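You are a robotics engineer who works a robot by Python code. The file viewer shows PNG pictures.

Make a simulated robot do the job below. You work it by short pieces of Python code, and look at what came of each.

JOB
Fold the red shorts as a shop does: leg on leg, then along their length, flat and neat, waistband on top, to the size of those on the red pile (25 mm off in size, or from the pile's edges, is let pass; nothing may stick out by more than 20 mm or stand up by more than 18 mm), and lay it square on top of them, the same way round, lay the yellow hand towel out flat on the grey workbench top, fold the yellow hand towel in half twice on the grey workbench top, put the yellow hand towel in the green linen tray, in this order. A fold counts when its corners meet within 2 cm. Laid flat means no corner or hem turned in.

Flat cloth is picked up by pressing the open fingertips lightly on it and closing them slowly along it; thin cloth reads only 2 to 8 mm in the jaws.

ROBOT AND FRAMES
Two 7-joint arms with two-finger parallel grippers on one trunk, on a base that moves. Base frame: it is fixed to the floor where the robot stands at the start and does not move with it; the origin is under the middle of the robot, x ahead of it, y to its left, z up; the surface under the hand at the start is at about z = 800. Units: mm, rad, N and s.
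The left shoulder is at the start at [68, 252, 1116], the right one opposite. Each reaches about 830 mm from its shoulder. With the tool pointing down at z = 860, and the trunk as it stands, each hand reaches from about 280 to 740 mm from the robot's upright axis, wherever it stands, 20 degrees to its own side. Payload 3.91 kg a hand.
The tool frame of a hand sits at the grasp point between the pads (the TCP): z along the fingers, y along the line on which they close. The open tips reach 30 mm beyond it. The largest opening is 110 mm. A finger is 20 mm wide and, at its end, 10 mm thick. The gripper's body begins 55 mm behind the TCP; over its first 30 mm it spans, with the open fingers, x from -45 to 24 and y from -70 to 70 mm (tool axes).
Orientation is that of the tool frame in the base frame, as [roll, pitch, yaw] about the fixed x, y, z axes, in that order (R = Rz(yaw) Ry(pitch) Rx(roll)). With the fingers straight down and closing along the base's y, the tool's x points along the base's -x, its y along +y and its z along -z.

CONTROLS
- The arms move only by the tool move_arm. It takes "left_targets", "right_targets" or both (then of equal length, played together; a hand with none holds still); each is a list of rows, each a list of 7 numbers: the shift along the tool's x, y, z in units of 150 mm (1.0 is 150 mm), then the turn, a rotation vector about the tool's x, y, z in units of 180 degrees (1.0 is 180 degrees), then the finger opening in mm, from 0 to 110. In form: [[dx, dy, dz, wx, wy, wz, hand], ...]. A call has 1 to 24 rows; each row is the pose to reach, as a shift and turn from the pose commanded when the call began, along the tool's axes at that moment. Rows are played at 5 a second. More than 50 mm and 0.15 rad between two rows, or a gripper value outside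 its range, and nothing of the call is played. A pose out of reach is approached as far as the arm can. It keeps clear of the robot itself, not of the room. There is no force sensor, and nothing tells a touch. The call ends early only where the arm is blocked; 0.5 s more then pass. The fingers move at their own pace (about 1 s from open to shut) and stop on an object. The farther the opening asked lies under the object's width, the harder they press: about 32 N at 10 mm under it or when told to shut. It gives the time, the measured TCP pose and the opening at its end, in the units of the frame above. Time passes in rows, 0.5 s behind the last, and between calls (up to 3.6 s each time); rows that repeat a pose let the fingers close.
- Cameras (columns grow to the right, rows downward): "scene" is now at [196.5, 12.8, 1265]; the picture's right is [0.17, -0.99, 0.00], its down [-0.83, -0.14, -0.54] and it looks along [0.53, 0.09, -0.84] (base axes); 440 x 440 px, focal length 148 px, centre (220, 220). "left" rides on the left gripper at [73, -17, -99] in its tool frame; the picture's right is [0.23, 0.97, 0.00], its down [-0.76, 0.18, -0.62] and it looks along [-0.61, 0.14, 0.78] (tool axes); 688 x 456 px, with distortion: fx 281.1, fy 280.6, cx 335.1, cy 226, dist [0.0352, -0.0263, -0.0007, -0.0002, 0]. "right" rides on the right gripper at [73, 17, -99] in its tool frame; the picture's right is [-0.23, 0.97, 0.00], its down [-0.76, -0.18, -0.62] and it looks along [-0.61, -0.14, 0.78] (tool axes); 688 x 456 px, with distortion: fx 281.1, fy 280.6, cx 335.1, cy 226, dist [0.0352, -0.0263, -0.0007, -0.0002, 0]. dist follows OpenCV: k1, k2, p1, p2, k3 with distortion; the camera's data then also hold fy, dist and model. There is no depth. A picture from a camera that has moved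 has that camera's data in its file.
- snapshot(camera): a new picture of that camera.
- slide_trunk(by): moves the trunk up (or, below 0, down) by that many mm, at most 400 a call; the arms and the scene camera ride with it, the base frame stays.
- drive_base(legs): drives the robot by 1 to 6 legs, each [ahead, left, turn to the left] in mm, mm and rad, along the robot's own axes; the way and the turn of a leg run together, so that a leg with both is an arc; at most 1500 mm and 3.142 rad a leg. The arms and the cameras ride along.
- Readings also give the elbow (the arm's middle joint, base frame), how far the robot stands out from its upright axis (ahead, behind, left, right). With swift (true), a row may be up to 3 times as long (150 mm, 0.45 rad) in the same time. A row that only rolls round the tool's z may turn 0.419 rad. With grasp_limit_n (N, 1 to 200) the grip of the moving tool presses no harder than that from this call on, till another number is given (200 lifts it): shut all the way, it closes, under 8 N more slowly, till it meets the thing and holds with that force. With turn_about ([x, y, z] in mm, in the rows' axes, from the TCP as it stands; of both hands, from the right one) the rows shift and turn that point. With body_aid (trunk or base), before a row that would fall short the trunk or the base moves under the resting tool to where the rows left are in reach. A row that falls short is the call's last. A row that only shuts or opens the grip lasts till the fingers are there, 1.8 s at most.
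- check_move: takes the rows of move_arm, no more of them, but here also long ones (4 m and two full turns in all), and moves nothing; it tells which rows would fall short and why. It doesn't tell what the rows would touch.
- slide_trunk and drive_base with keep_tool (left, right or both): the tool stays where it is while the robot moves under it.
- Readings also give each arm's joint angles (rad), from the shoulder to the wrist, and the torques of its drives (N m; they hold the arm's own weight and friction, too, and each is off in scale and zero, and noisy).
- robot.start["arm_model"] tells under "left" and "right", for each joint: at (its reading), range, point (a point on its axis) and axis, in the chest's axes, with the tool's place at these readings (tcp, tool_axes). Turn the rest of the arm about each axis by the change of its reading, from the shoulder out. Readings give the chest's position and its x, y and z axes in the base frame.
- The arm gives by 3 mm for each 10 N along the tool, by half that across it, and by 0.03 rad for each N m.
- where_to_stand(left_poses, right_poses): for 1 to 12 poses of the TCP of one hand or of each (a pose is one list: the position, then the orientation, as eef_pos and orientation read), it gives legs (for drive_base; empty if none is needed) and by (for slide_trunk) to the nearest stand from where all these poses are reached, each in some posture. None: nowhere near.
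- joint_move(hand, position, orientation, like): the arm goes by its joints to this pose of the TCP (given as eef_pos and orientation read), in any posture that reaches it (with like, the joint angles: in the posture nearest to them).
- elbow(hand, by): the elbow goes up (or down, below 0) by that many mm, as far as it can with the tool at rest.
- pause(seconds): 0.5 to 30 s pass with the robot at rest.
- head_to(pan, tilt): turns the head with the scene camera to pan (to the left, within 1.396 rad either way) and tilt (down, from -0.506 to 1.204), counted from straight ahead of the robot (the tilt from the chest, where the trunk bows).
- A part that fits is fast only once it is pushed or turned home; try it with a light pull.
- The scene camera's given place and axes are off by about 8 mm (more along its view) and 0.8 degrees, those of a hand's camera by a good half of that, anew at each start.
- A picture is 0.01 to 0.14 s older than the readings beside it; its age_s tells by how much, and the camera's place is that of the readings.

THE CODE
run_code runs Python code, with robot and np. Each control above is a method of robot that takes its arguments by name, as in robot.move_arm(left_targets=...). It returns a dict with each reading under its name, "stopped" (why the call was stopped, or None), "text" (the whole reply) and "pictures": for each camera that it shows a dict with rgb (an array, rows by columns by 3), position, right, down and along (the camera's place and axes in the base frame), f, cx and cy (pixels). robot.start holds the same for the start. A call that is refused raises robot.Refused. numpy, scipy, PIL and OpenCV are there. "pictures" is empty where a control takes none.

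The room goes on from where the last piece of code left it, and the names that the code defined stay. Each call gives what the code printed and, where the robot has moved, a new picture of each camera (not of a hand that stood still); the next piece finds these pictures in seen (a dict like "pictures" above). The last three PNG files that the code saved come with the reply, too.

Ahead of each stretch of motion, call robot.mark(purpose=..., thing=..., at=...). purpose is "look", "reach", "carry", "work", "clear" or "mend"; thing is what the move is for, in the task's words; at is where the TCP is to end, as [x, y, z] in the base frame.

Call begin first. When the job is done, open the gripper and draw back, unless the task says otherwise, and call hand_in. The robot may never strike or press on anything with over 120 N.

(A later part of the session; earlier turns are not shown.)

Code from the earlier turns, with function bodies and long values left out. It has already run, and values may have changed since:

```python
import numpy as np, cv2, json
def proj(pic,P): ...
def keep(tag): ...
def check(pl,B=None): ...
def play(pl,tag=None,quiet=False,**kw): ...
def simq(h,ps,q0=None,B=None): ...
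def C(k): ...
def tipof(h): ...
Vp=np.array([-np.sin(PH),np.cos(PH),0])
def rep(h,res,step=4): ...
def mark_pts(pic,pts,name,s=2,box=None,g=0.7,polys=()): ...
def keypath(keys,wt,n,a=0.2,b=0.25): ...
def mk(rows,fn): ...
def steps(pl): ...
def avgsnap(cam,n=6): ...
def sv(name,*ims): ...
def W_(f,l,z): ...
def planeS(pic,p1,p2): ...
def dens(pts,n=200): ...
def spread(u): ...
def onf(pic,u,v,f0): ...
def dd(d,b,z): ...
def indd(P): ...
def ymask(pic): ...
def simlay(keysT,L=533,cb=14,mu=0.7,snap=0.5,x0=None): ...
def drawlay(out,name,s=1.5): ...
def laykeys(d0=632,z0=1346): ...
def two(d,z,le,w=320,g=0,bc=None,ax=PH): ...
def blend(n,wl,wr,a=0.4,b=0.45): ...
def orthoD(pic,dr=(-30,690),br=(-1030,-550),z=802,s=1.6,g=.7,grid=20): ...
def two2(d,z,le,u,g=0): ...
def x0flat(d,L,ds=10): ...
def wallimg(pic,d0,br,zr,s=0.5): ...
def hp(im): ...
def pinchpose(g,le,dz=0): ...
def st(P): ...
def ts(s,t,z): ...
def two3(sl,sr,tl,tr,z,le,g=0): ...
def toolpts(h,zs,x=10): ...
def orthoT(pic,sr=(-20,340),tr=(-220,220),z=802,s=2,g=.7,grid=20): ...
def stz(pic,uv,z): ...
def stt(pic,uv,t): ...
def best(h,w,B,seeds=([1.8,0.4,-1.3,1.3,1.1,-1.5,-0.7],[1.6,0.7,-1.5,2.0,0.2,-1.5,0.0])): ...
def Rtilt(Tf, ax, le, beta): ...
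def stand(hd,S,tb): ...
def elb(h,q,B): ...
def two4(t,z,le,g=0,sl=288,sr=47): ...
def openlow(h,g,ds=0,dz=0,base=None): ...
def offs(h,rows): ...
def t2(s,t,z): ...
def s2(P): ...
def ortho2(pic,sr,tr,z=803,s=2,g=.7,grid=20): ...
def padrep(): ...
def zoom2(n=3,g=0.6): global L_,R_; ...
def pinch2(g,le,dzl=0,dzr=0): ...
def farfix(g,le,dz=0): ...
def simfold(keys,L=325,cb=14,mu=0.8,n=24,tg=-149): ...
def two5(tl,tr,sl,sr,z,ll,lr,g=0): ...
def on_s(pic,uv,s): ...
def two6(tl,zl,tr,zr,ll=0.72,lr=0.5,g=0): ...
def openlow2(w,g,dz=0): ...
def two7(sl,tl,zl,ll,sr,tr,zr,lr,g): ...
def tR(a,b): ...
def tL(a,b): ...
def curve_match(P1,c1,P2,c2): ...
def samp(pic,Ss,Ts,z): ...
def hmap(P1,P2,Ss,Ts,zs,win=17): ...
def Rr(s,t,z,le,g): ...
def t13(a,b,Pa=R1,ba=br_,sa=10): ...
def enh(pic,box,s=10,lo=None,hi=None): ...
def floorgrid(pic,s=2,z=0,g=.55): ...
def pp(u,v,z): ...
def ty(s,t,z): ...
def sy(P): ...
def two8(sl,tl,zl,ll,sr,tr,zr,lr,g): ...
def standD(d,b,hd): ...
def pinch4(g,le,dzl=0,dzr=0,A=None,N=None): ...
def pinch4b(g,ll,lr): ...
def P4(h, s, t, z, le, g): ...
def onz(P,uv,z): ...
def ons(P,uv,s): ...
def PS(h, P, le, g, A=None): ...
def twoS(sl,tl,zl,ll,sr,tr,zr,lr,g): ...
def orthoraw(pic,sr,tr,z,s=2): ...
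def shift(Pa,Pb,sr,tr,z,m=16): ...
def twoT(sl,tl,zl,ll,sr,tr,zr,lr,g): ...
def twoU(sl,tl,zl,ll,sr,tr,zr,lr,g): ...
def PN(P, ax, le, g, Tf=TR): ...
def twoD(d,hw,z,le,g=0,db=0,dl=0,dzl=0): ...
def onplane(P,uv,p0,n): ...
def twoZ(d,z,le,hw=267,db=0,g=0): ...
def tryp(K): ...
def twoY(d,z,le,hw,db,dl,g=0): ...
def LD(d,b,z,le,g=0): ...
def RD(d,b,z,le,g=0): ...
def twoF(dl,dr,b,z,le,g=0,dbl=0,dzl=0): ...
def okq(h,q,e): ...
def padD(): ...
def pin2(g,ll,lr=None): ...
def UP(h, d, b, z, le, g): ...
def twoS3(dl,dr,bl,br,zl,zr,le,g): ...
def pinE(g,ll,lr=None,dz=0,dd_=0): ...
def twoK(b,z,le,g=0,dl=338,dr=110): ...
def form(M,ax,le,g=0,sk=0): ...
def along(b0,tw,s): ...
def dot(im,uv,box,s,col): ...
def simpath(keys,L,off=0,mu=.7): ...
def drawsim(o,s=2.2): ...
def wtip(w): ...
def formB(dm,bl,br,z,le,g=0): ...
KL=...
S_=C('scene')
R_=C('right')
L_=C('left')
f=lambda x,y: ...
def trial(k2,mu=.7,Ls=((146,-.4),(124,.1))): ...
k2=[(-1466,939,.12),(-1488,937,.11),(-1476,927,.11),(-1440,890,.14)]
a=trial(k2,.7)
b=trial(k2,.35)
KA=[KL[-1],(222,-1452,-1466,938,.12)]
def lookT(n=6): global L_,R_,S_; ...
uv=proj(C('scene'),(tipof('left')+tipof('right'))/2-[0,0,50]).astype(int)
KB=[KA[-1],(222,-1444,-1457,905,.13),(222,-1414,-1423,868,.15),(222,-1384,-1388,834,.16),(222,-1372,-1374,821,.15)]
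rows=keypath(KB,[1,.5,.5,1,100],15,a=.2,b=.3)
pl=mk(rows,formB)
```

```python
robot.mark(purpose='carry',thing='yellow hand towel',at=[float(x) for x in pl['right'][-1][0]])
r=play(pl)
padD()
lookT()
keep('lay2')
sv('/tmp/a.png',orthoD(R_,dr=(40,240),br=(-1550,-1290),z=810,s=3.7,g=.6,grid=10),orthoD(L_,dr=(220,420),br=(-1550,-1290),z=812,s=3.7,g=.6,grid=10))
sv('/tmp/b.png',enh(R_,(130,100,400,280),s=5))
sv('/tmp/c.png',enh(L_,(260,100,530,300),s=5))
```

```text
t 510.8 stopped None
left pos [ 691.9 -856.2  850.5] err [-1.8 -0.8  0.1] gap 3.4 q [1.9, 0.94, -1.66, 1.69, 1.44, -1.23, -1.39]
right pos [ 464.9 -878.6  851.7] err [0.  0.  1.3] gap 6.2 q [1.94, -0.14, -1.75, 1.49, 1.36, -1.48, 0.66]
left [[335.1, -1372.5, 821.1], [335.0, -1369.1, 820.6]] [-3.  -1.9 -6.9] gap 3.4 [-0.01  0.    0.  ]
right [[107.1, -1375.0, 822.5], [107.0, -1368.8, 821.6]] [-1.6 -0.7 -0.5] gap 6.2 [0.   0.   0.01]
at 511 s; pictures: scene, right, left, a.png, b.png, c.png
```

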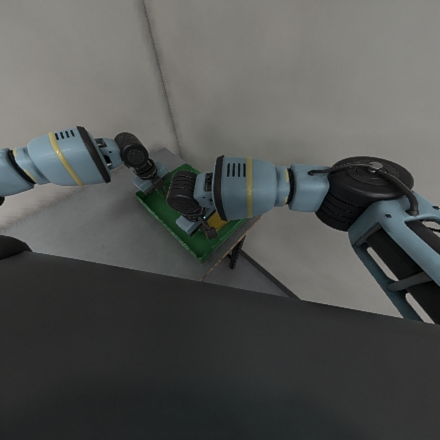

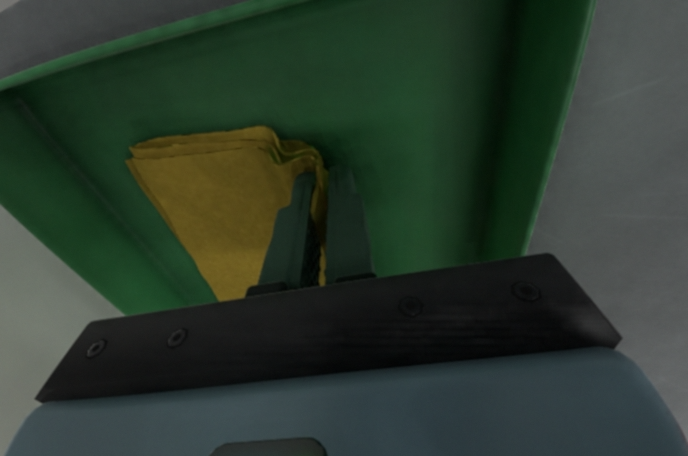

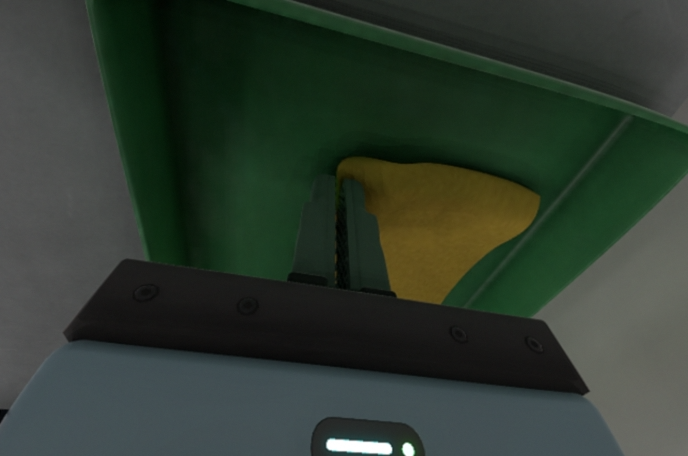

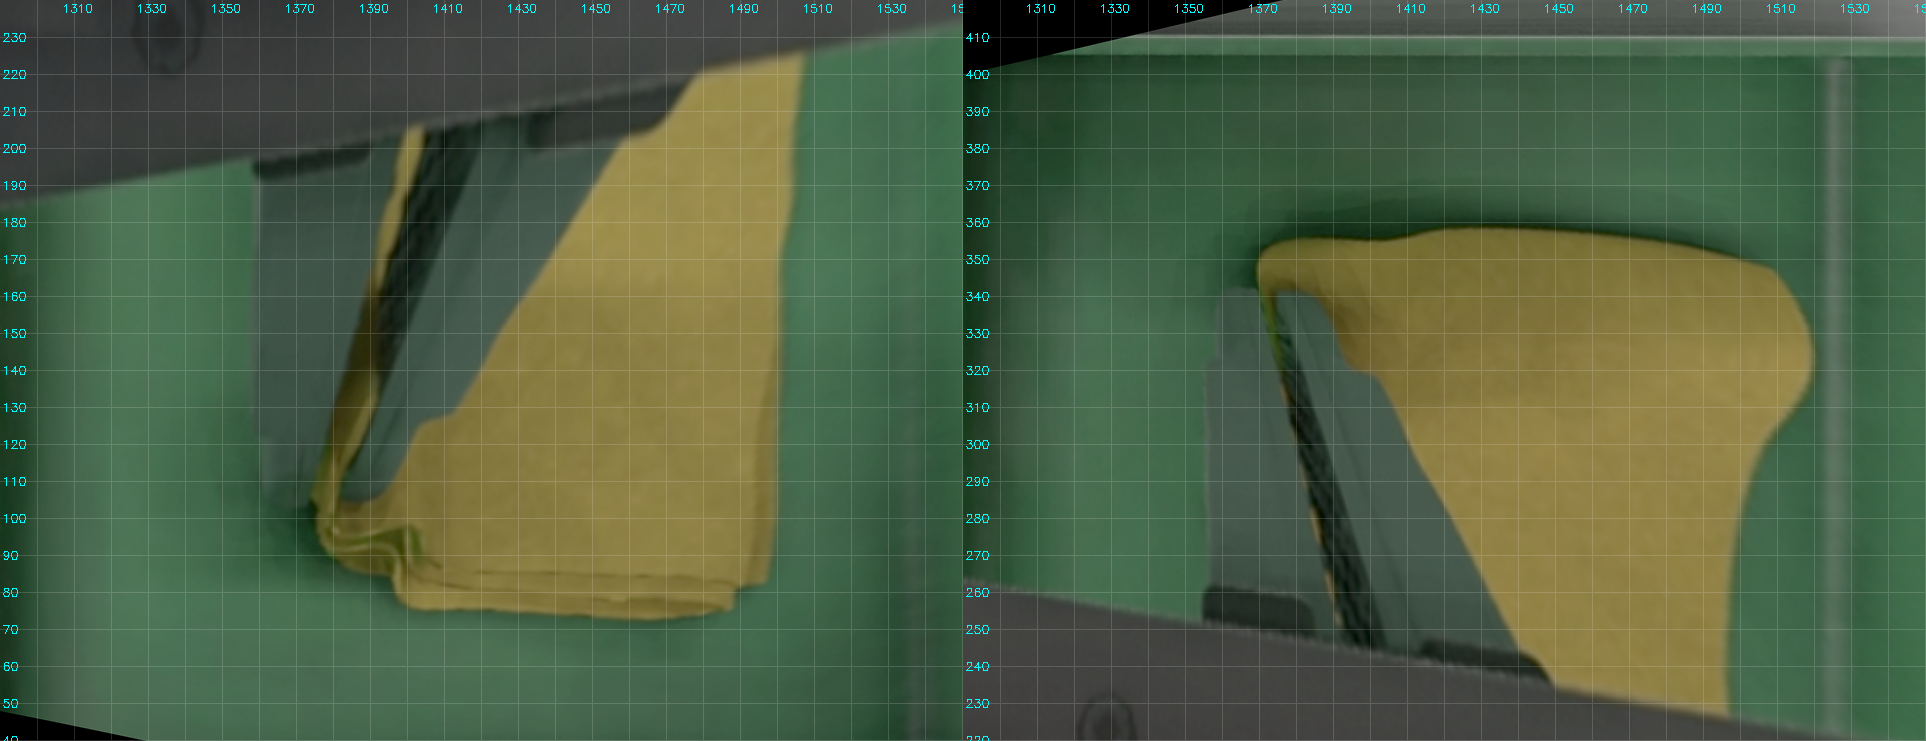

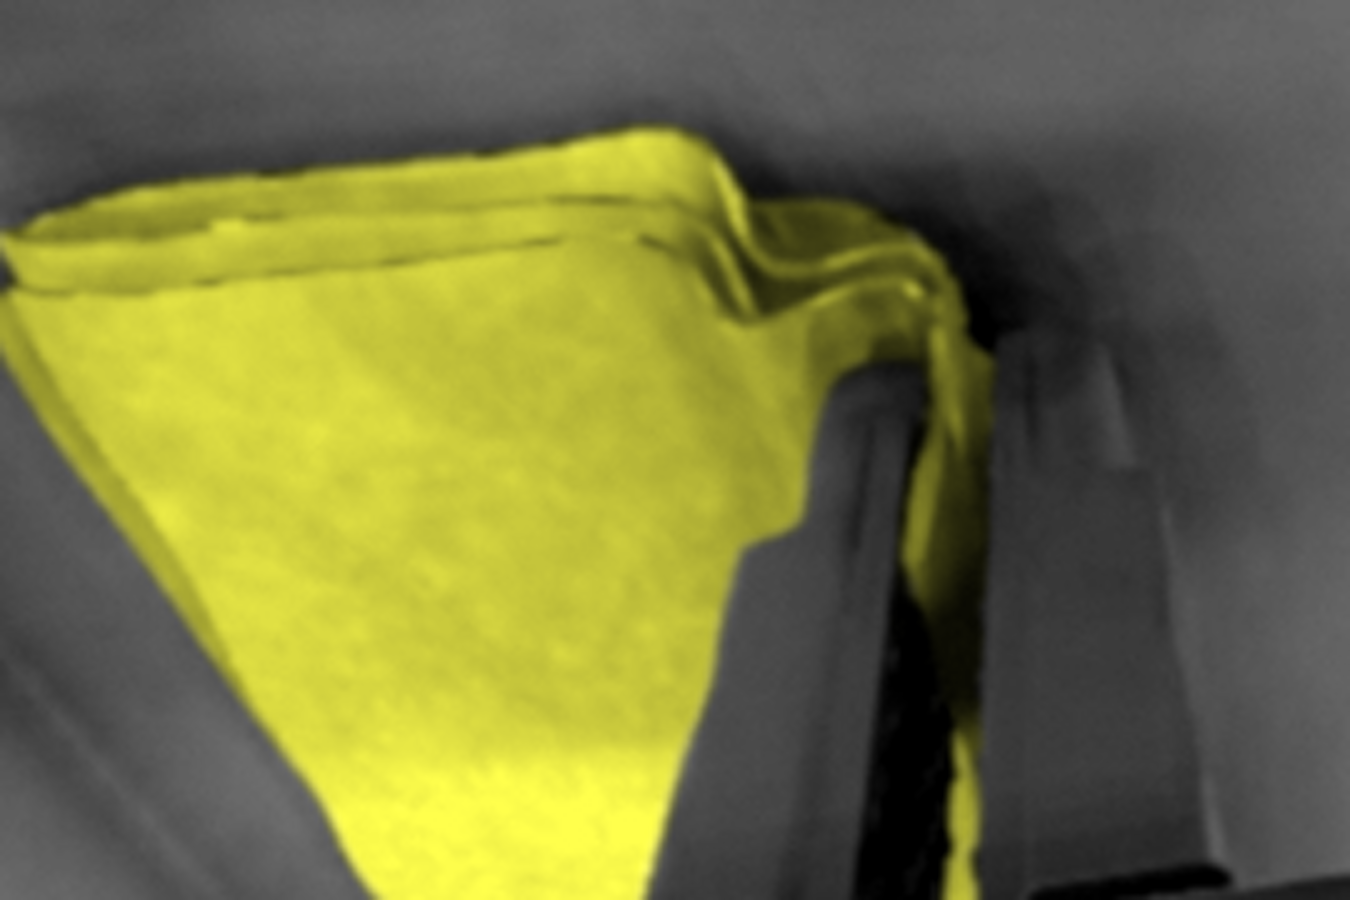

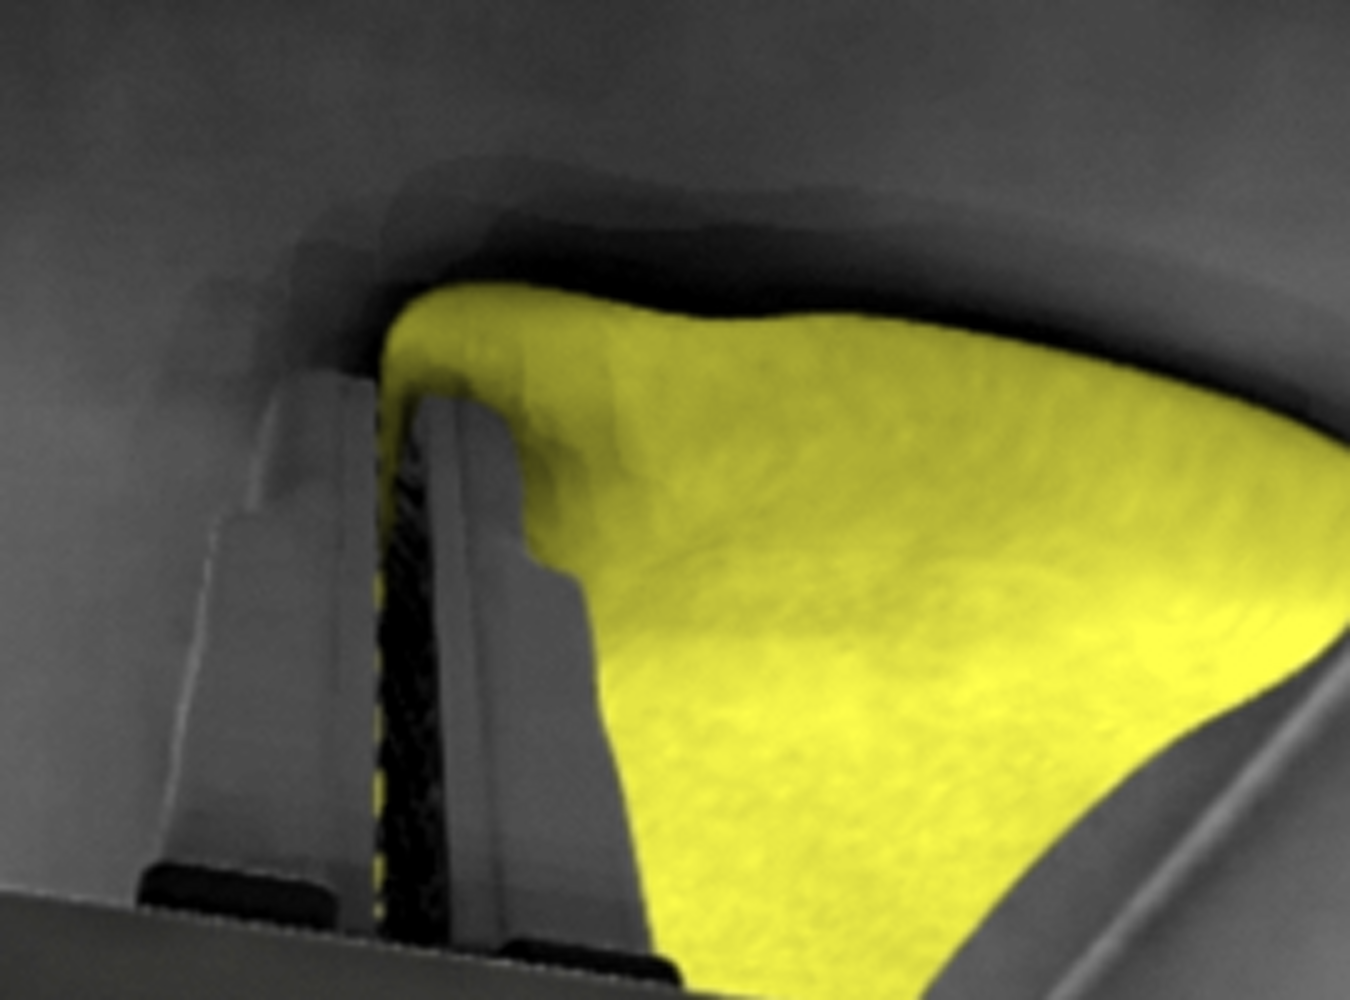

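```python
lookT(10)
sv('/tmp/a.png',mark_pts(S_,[dd(d_,-1372,812) for d_ in(107,160,220,280,335)],None,s=10,box=(125,150,265,270),g=.6))
sv('/tmp/b.png',mark_pts(R_,[],None,s=8,box=(260,115,400,295),g=.5))
sv('/tmp/c.png',mark_pts(L_,[],None,s=8,box=(270,135,410,300),g=.5))
```

```text
at 511 s; pictures: a.png, b.png, c.png
```

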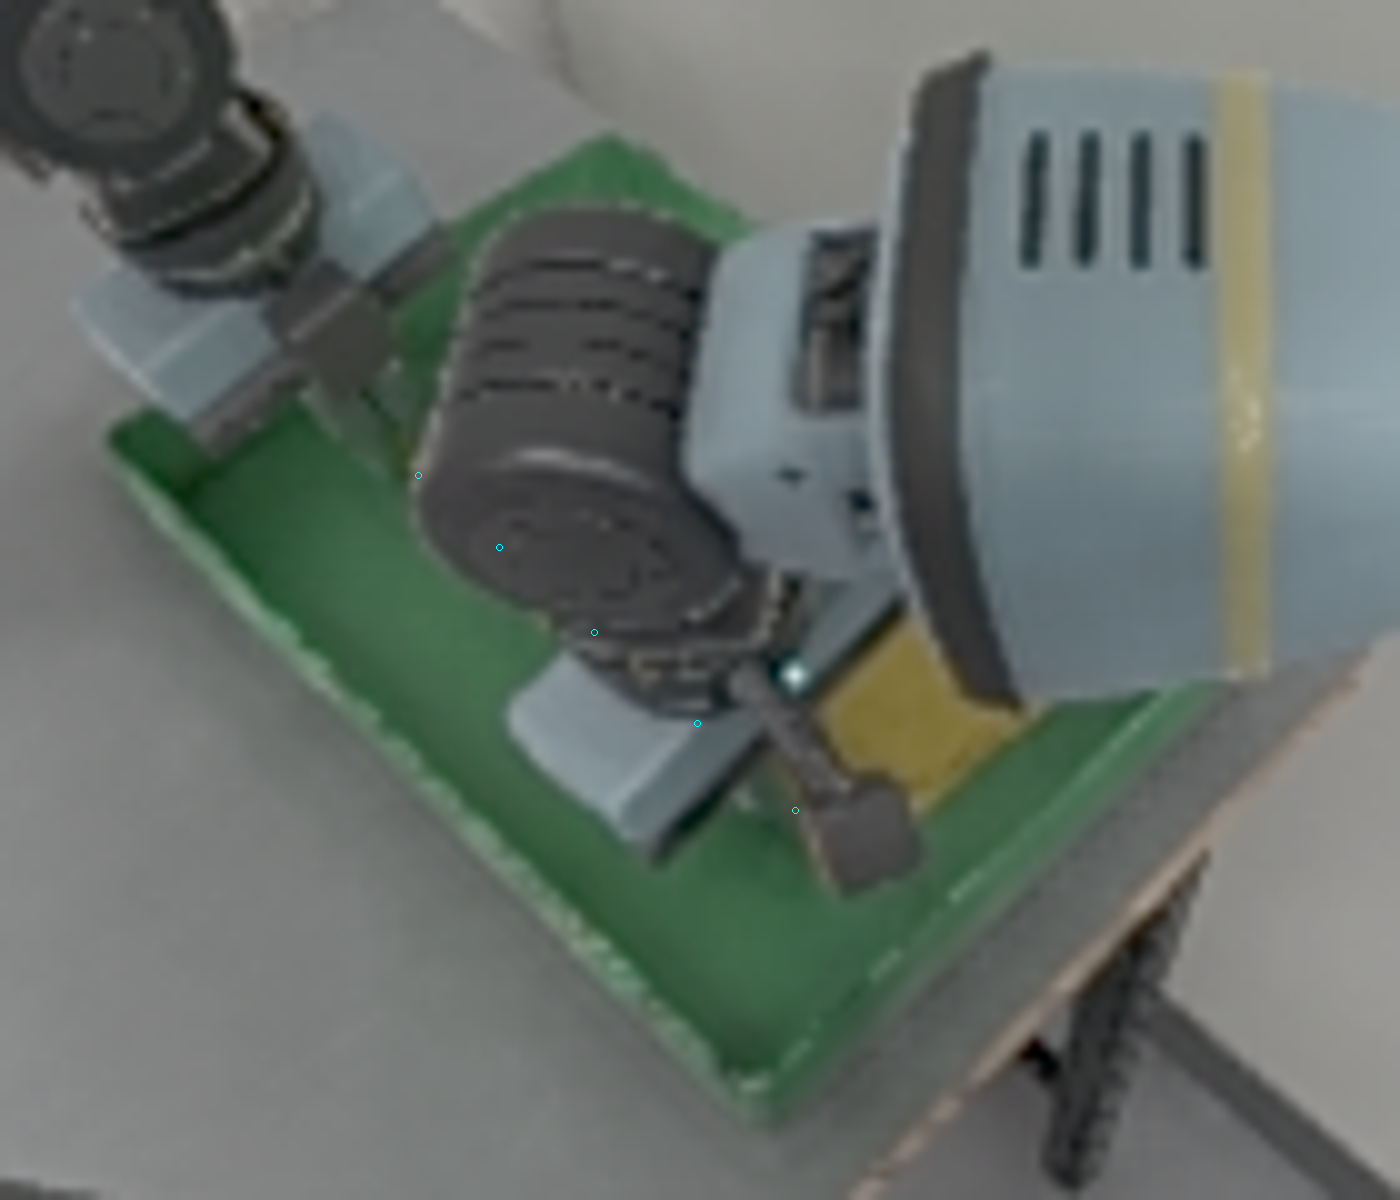

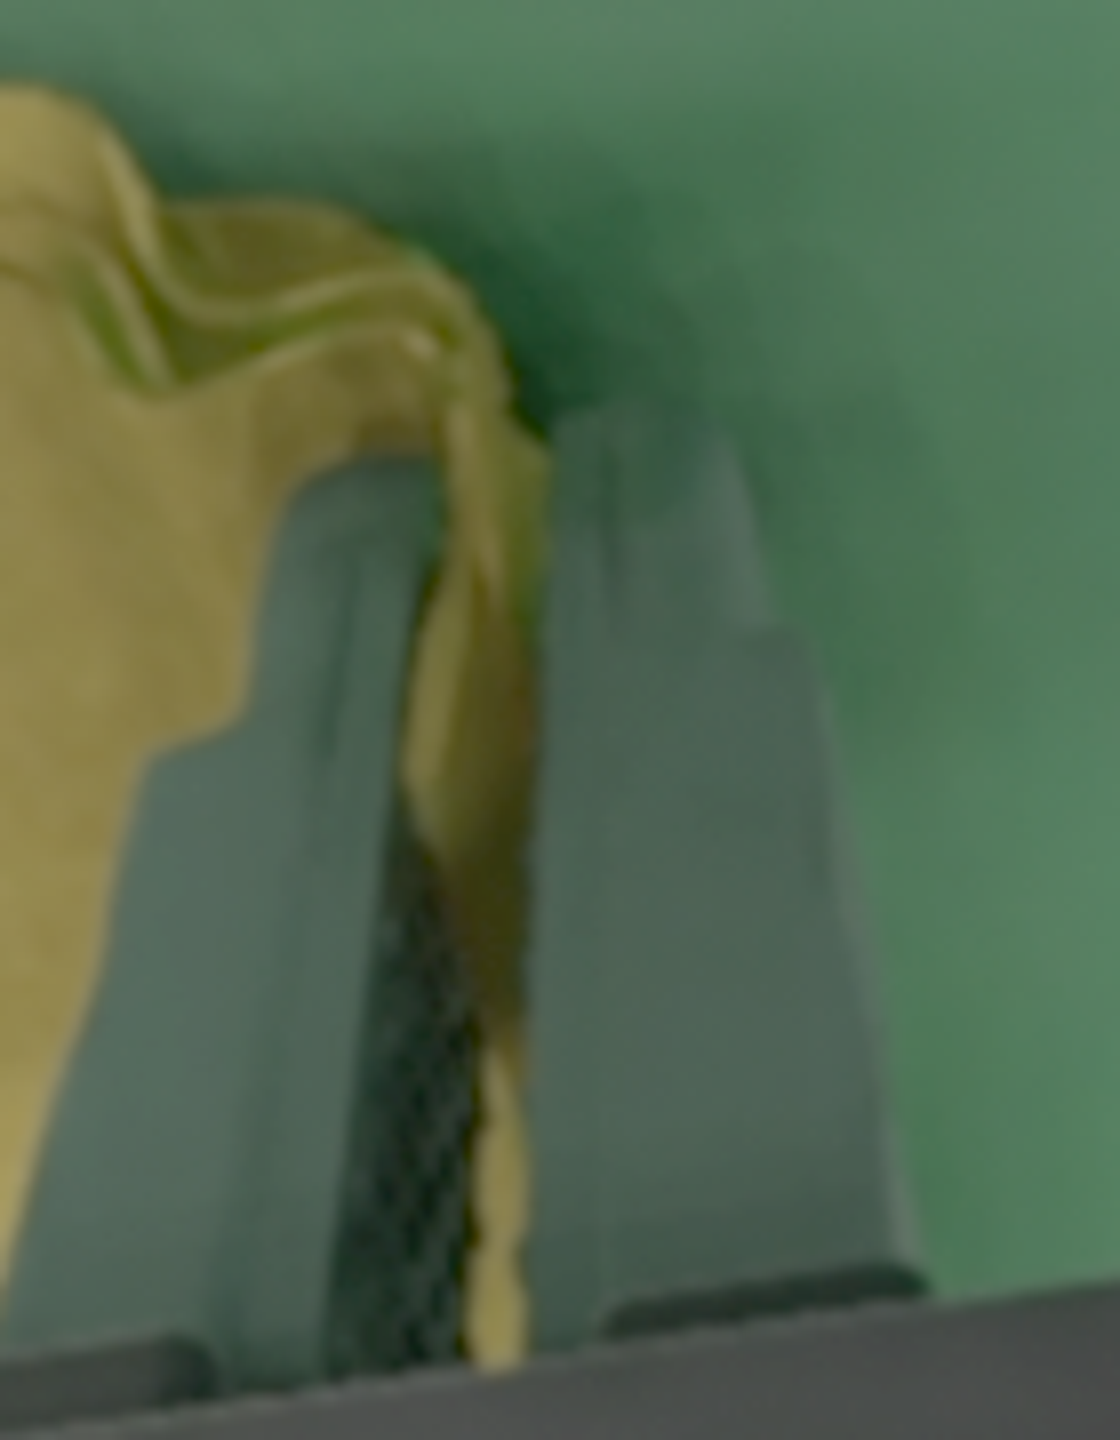

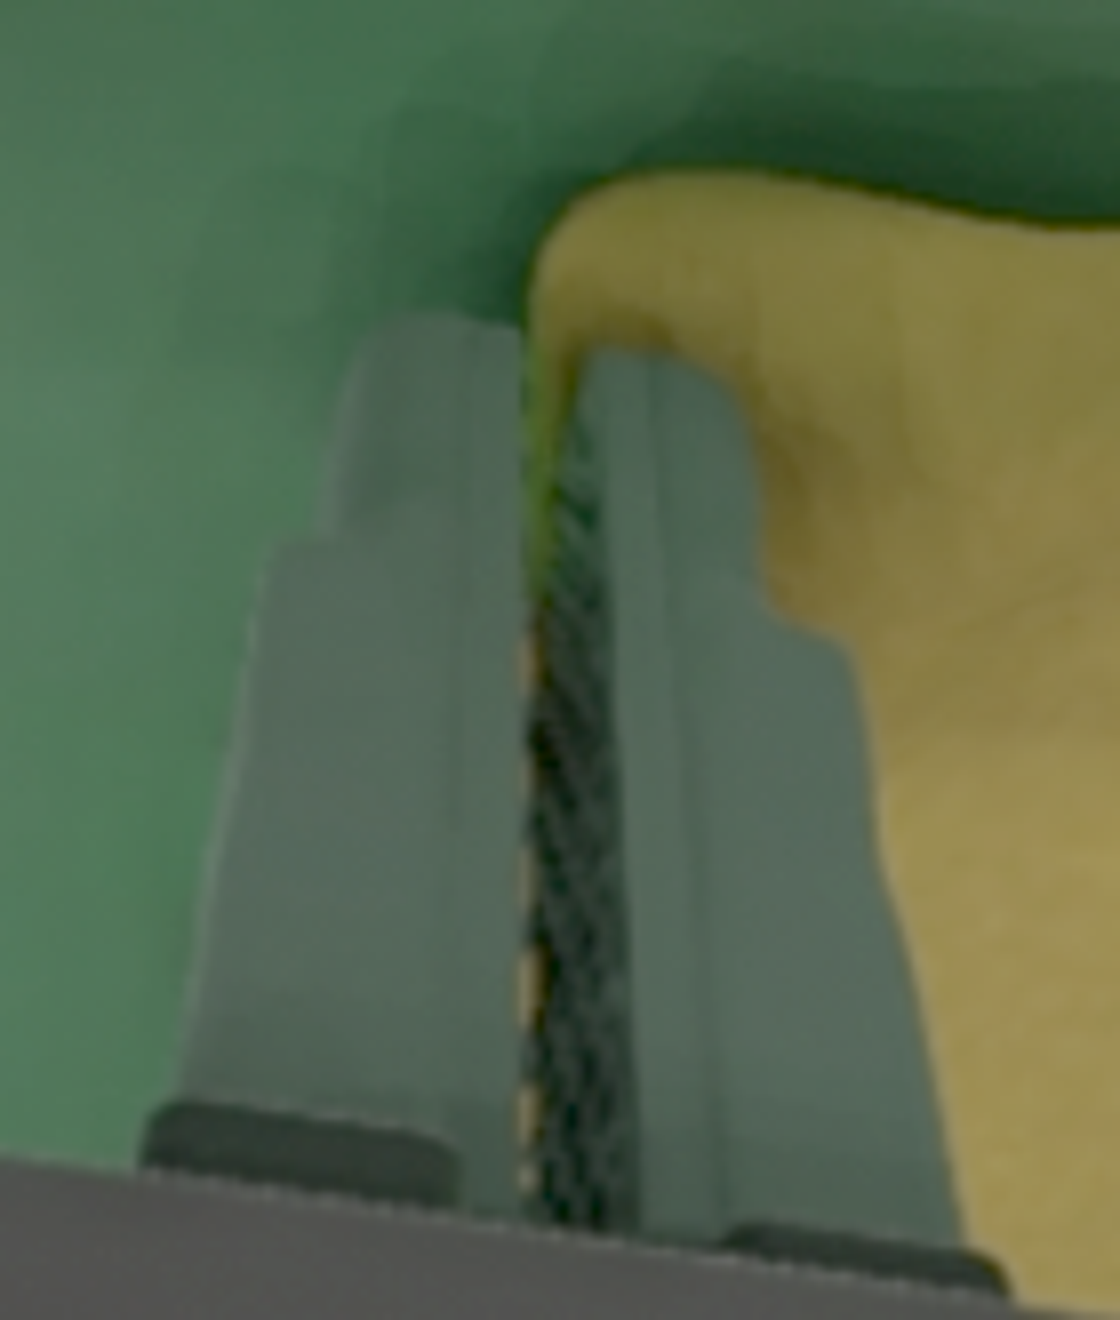

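```python
rows=[(222,-1372,-1374,821,.15-.09*u,g) for u,g in zip([.15,.35,.55,.75,.92,1],[10,18,27,36,44,48])]
pl=mk(rows,formB)
steps(pl);check(pl)
for h in pl:
    p,R,g=pl[h][-1];y=R[:,1]*np.sign(R[:,1]@Vp)
    print(h,'pad',indd(p+30*R[:,2]+y*g/2),'knuckle',indd(p+5*R[:,2]+y*(g/2+22)),'body',indd(p-55*R[:,2]+y*70))
```

```text
left rows 6 max step 4.0 mm 0.018 rad
right rows 6 max step 4.0 mm 0.018 rad
rows 6 | every row is in reach
left pad [  336.6 -1324.1   818.1] knuckle [  336.4 -1300.6   841.8] body [  336.1 -1273.1   900.2]
right pad [  106.6 -1326.1   818.1] knuckle [  106.4 -1302.6   841.8] body [  106.1 -1275.1   900.2]
at 511 s; pictures: scene
```

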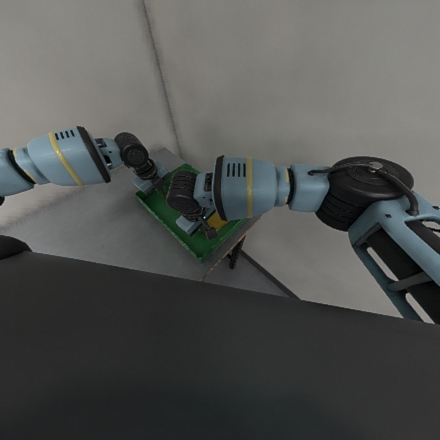

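```python
robot.mark(purpose='clear',thing='yellow hand towel',at=[float(x) for x in pl['right'][-1][0]])
r=play(pl)
padD()
lookT()
keep('rel')
sv('/tmp/a.png',orthoD(R_,dr=(40,240),br=(-1550,-1290),z=810,s=3.7,g=.6,grid=10),orthoD(L_,dr=(220,420),br=(-1550,-1290),z=812,s=3.7,g=.6,grid=10))
sv('/tmp/b.png',enh(R_,(200,100,430,290),s=5))
sv('/tmp/c.png',enh(L_,(240,100,470,300),s=5))
```

```text
t 512.3 stopped None
left pos [ 690.4 -835.3  851.1] err [-1.3  0.9  1.6] gap 48.5 q [1.91, 0.95, -1.67, 1.69, 1.46, -1.31, -1.39]
right pos [ 462.8 -859.6  849.5] err [-0.1 -0.2 -0. ] gap 47.5 q [1.92, -0.14, -1.73, 1.49, 1.41, -1.46, 0.66]
left [[335.8, -1371.3, 822.7], [335.2, -1322.9, 819.6]] [-0.7 -3.9 -8.1] gap 48.5 [-0.  0.  0.]
right [[107.0, -1374.0, 821.1], [106.4, -1326.6, 818.1]] [-1.8 -1.6 -1.3] gap 47.5 [-0.   -0.    0.01]
at 512 s; pictures: scene, right, left, a.png, b.png, c.png
```

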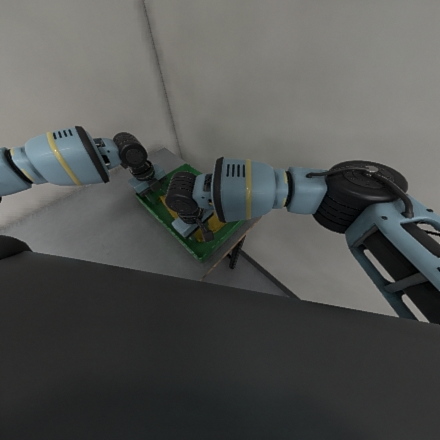

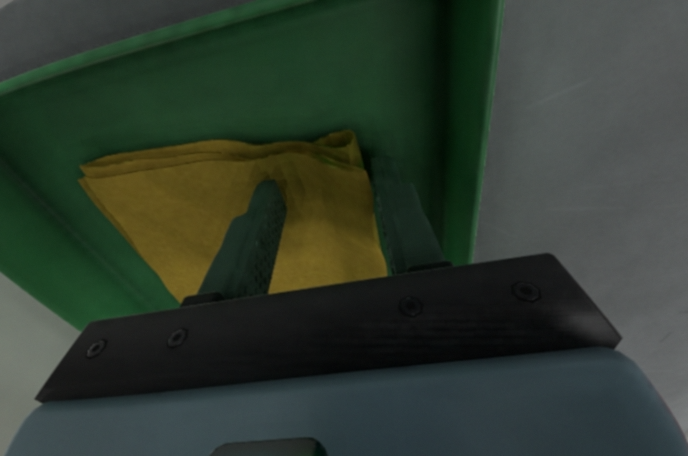

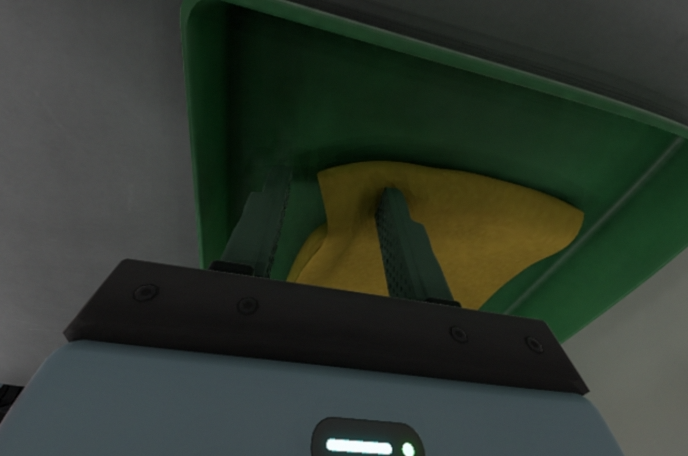

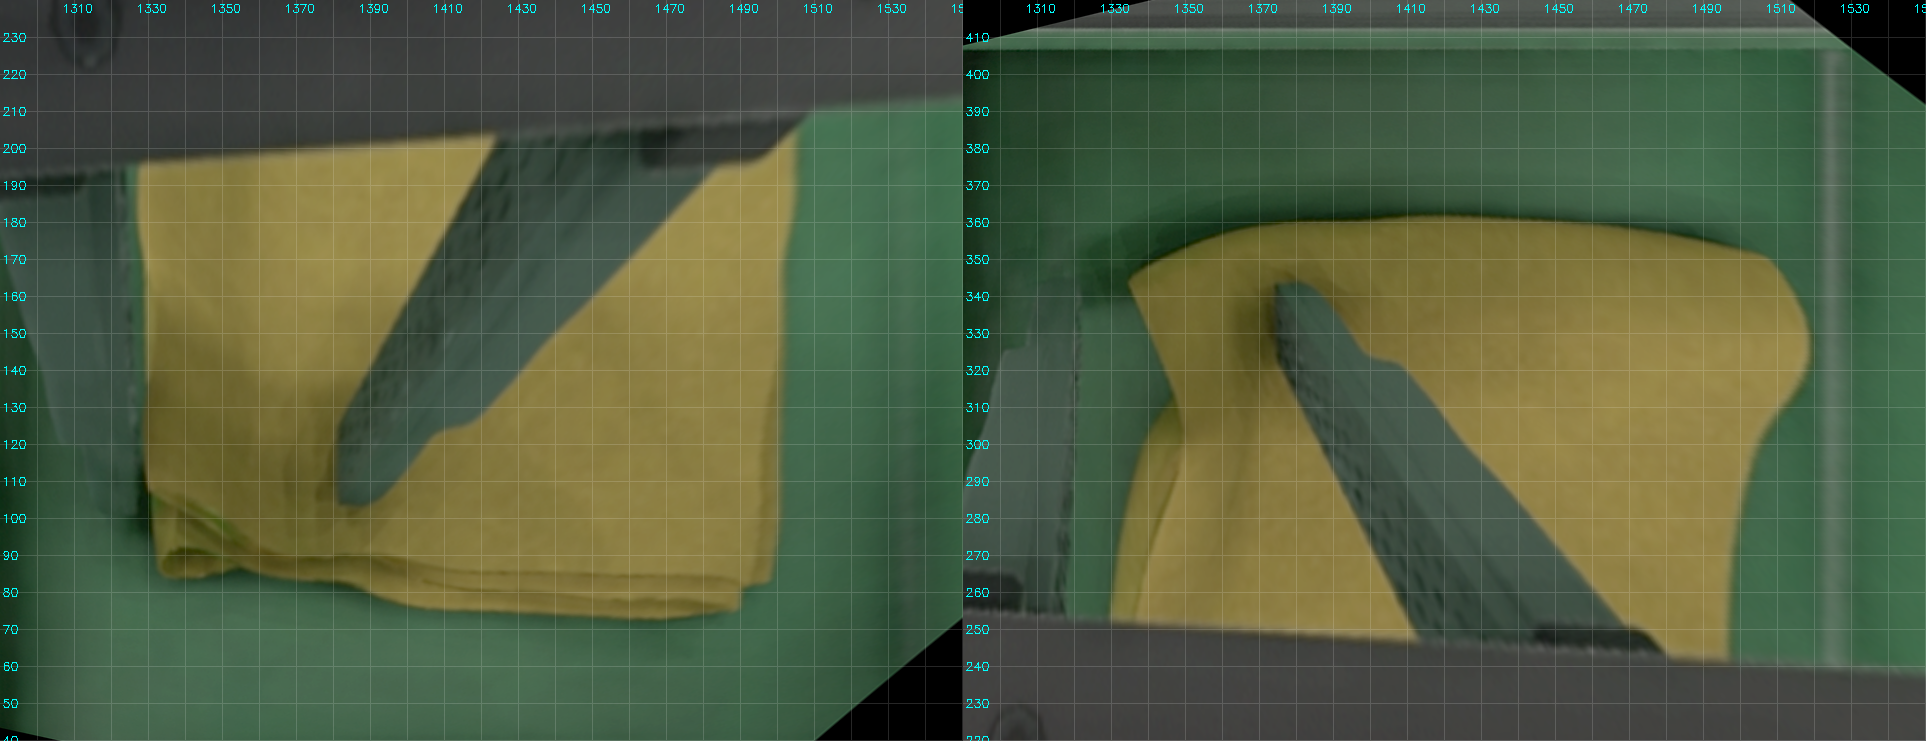

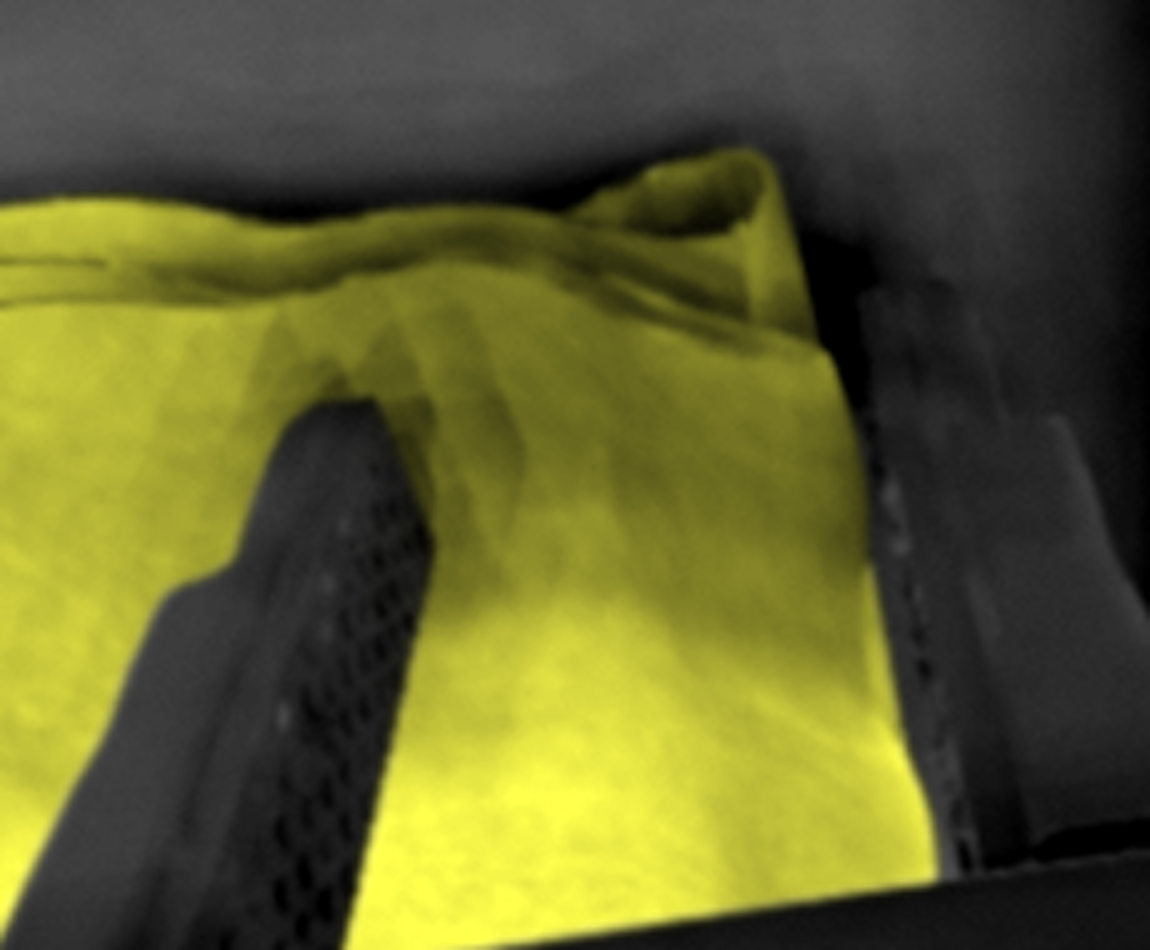

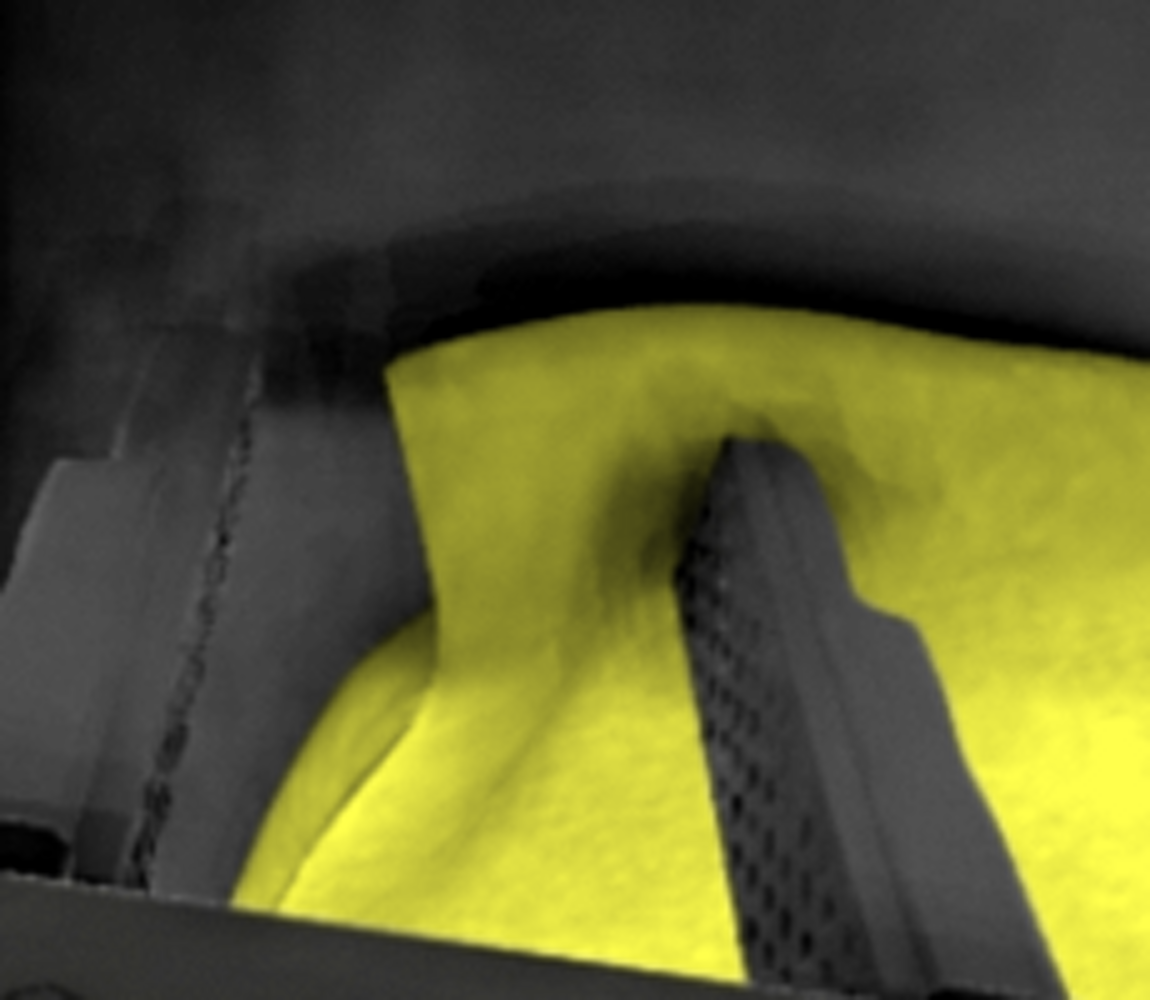

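```python
KC=[(222,-1372,-1374,821,.06,48),(222,-1373,-1375,850,.06,48),(222,-1400,-1400,895,.04,48),(222,-1432,-1432,915,.03,48)]
pl=mk(keypath(KC,[1,.5,.5,1,100,0],8,a=.3,b=.4),formB)
steps(pl);check(pl)
```

```text
left rows 8 max step 21.0 mm 0.010 rad
right rows 8 max step 20.5 mm 0.010 rad
rows 8 | every row is in reach
at 512 s; pictures: scene
```

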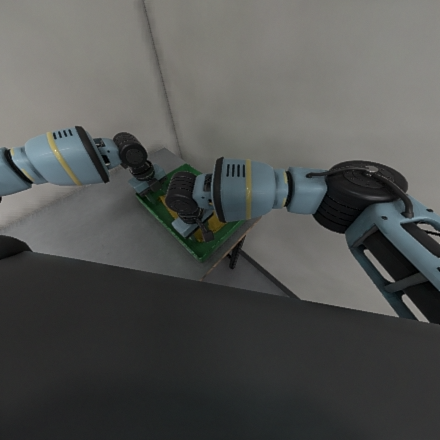

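```python
robot.mark(purpose='clear',thing='yellow hand towel',at=[float(x) for x in pl['right'][-1][0]])
r=play(pl)
padD()
lookT(8)
keep('up1')
sv('/tmp/a.png',orthoD(R_,dr=(40,400),br=(-1550,-1290),z=810,s=3,g=.6,grid=10),orthoD(L_,dr=(40,400),br=(-1550,-1290),z=810,s=3,g=.6,grid=10))
sv('/tmp/b.png',enh(R_,(220,50,480,290),s=4))
sv('/tmp/c.png',enh(L_,(220,70,480,300),s=4))
```

```text
t 514.4 stopped None
left pos [ 696.4 -896.8  943. ] err [-1.2 -0.  -1.3] gap 48.5 q [2.05, 0.77, -1.59, 1.49, 1.58, -1.53, -1.44]
right pos [ 468.3 -919.5  943.1] err [-0.3 -1.5 -1.2] gap 47.5 q [2.05, -0.03, -1.59, 1.47, 1.56, -1.57, 0.51]
left [[335.8, -1432.3, 913.8], [335.6, -1383.8, 912.2]] [-1.8  1.2 -8.4] gap 48.5 [-0.  0.  0.]
right [[106.8, -1433.2, 913.8], [106.4, -1385.7, 912.4]] [-2.9  0.5 -2.9] gap 47.5 [-0.   -0.    0.01]
at 514 s; pictures: scene, right, left, a.png, b.png, c.png
```

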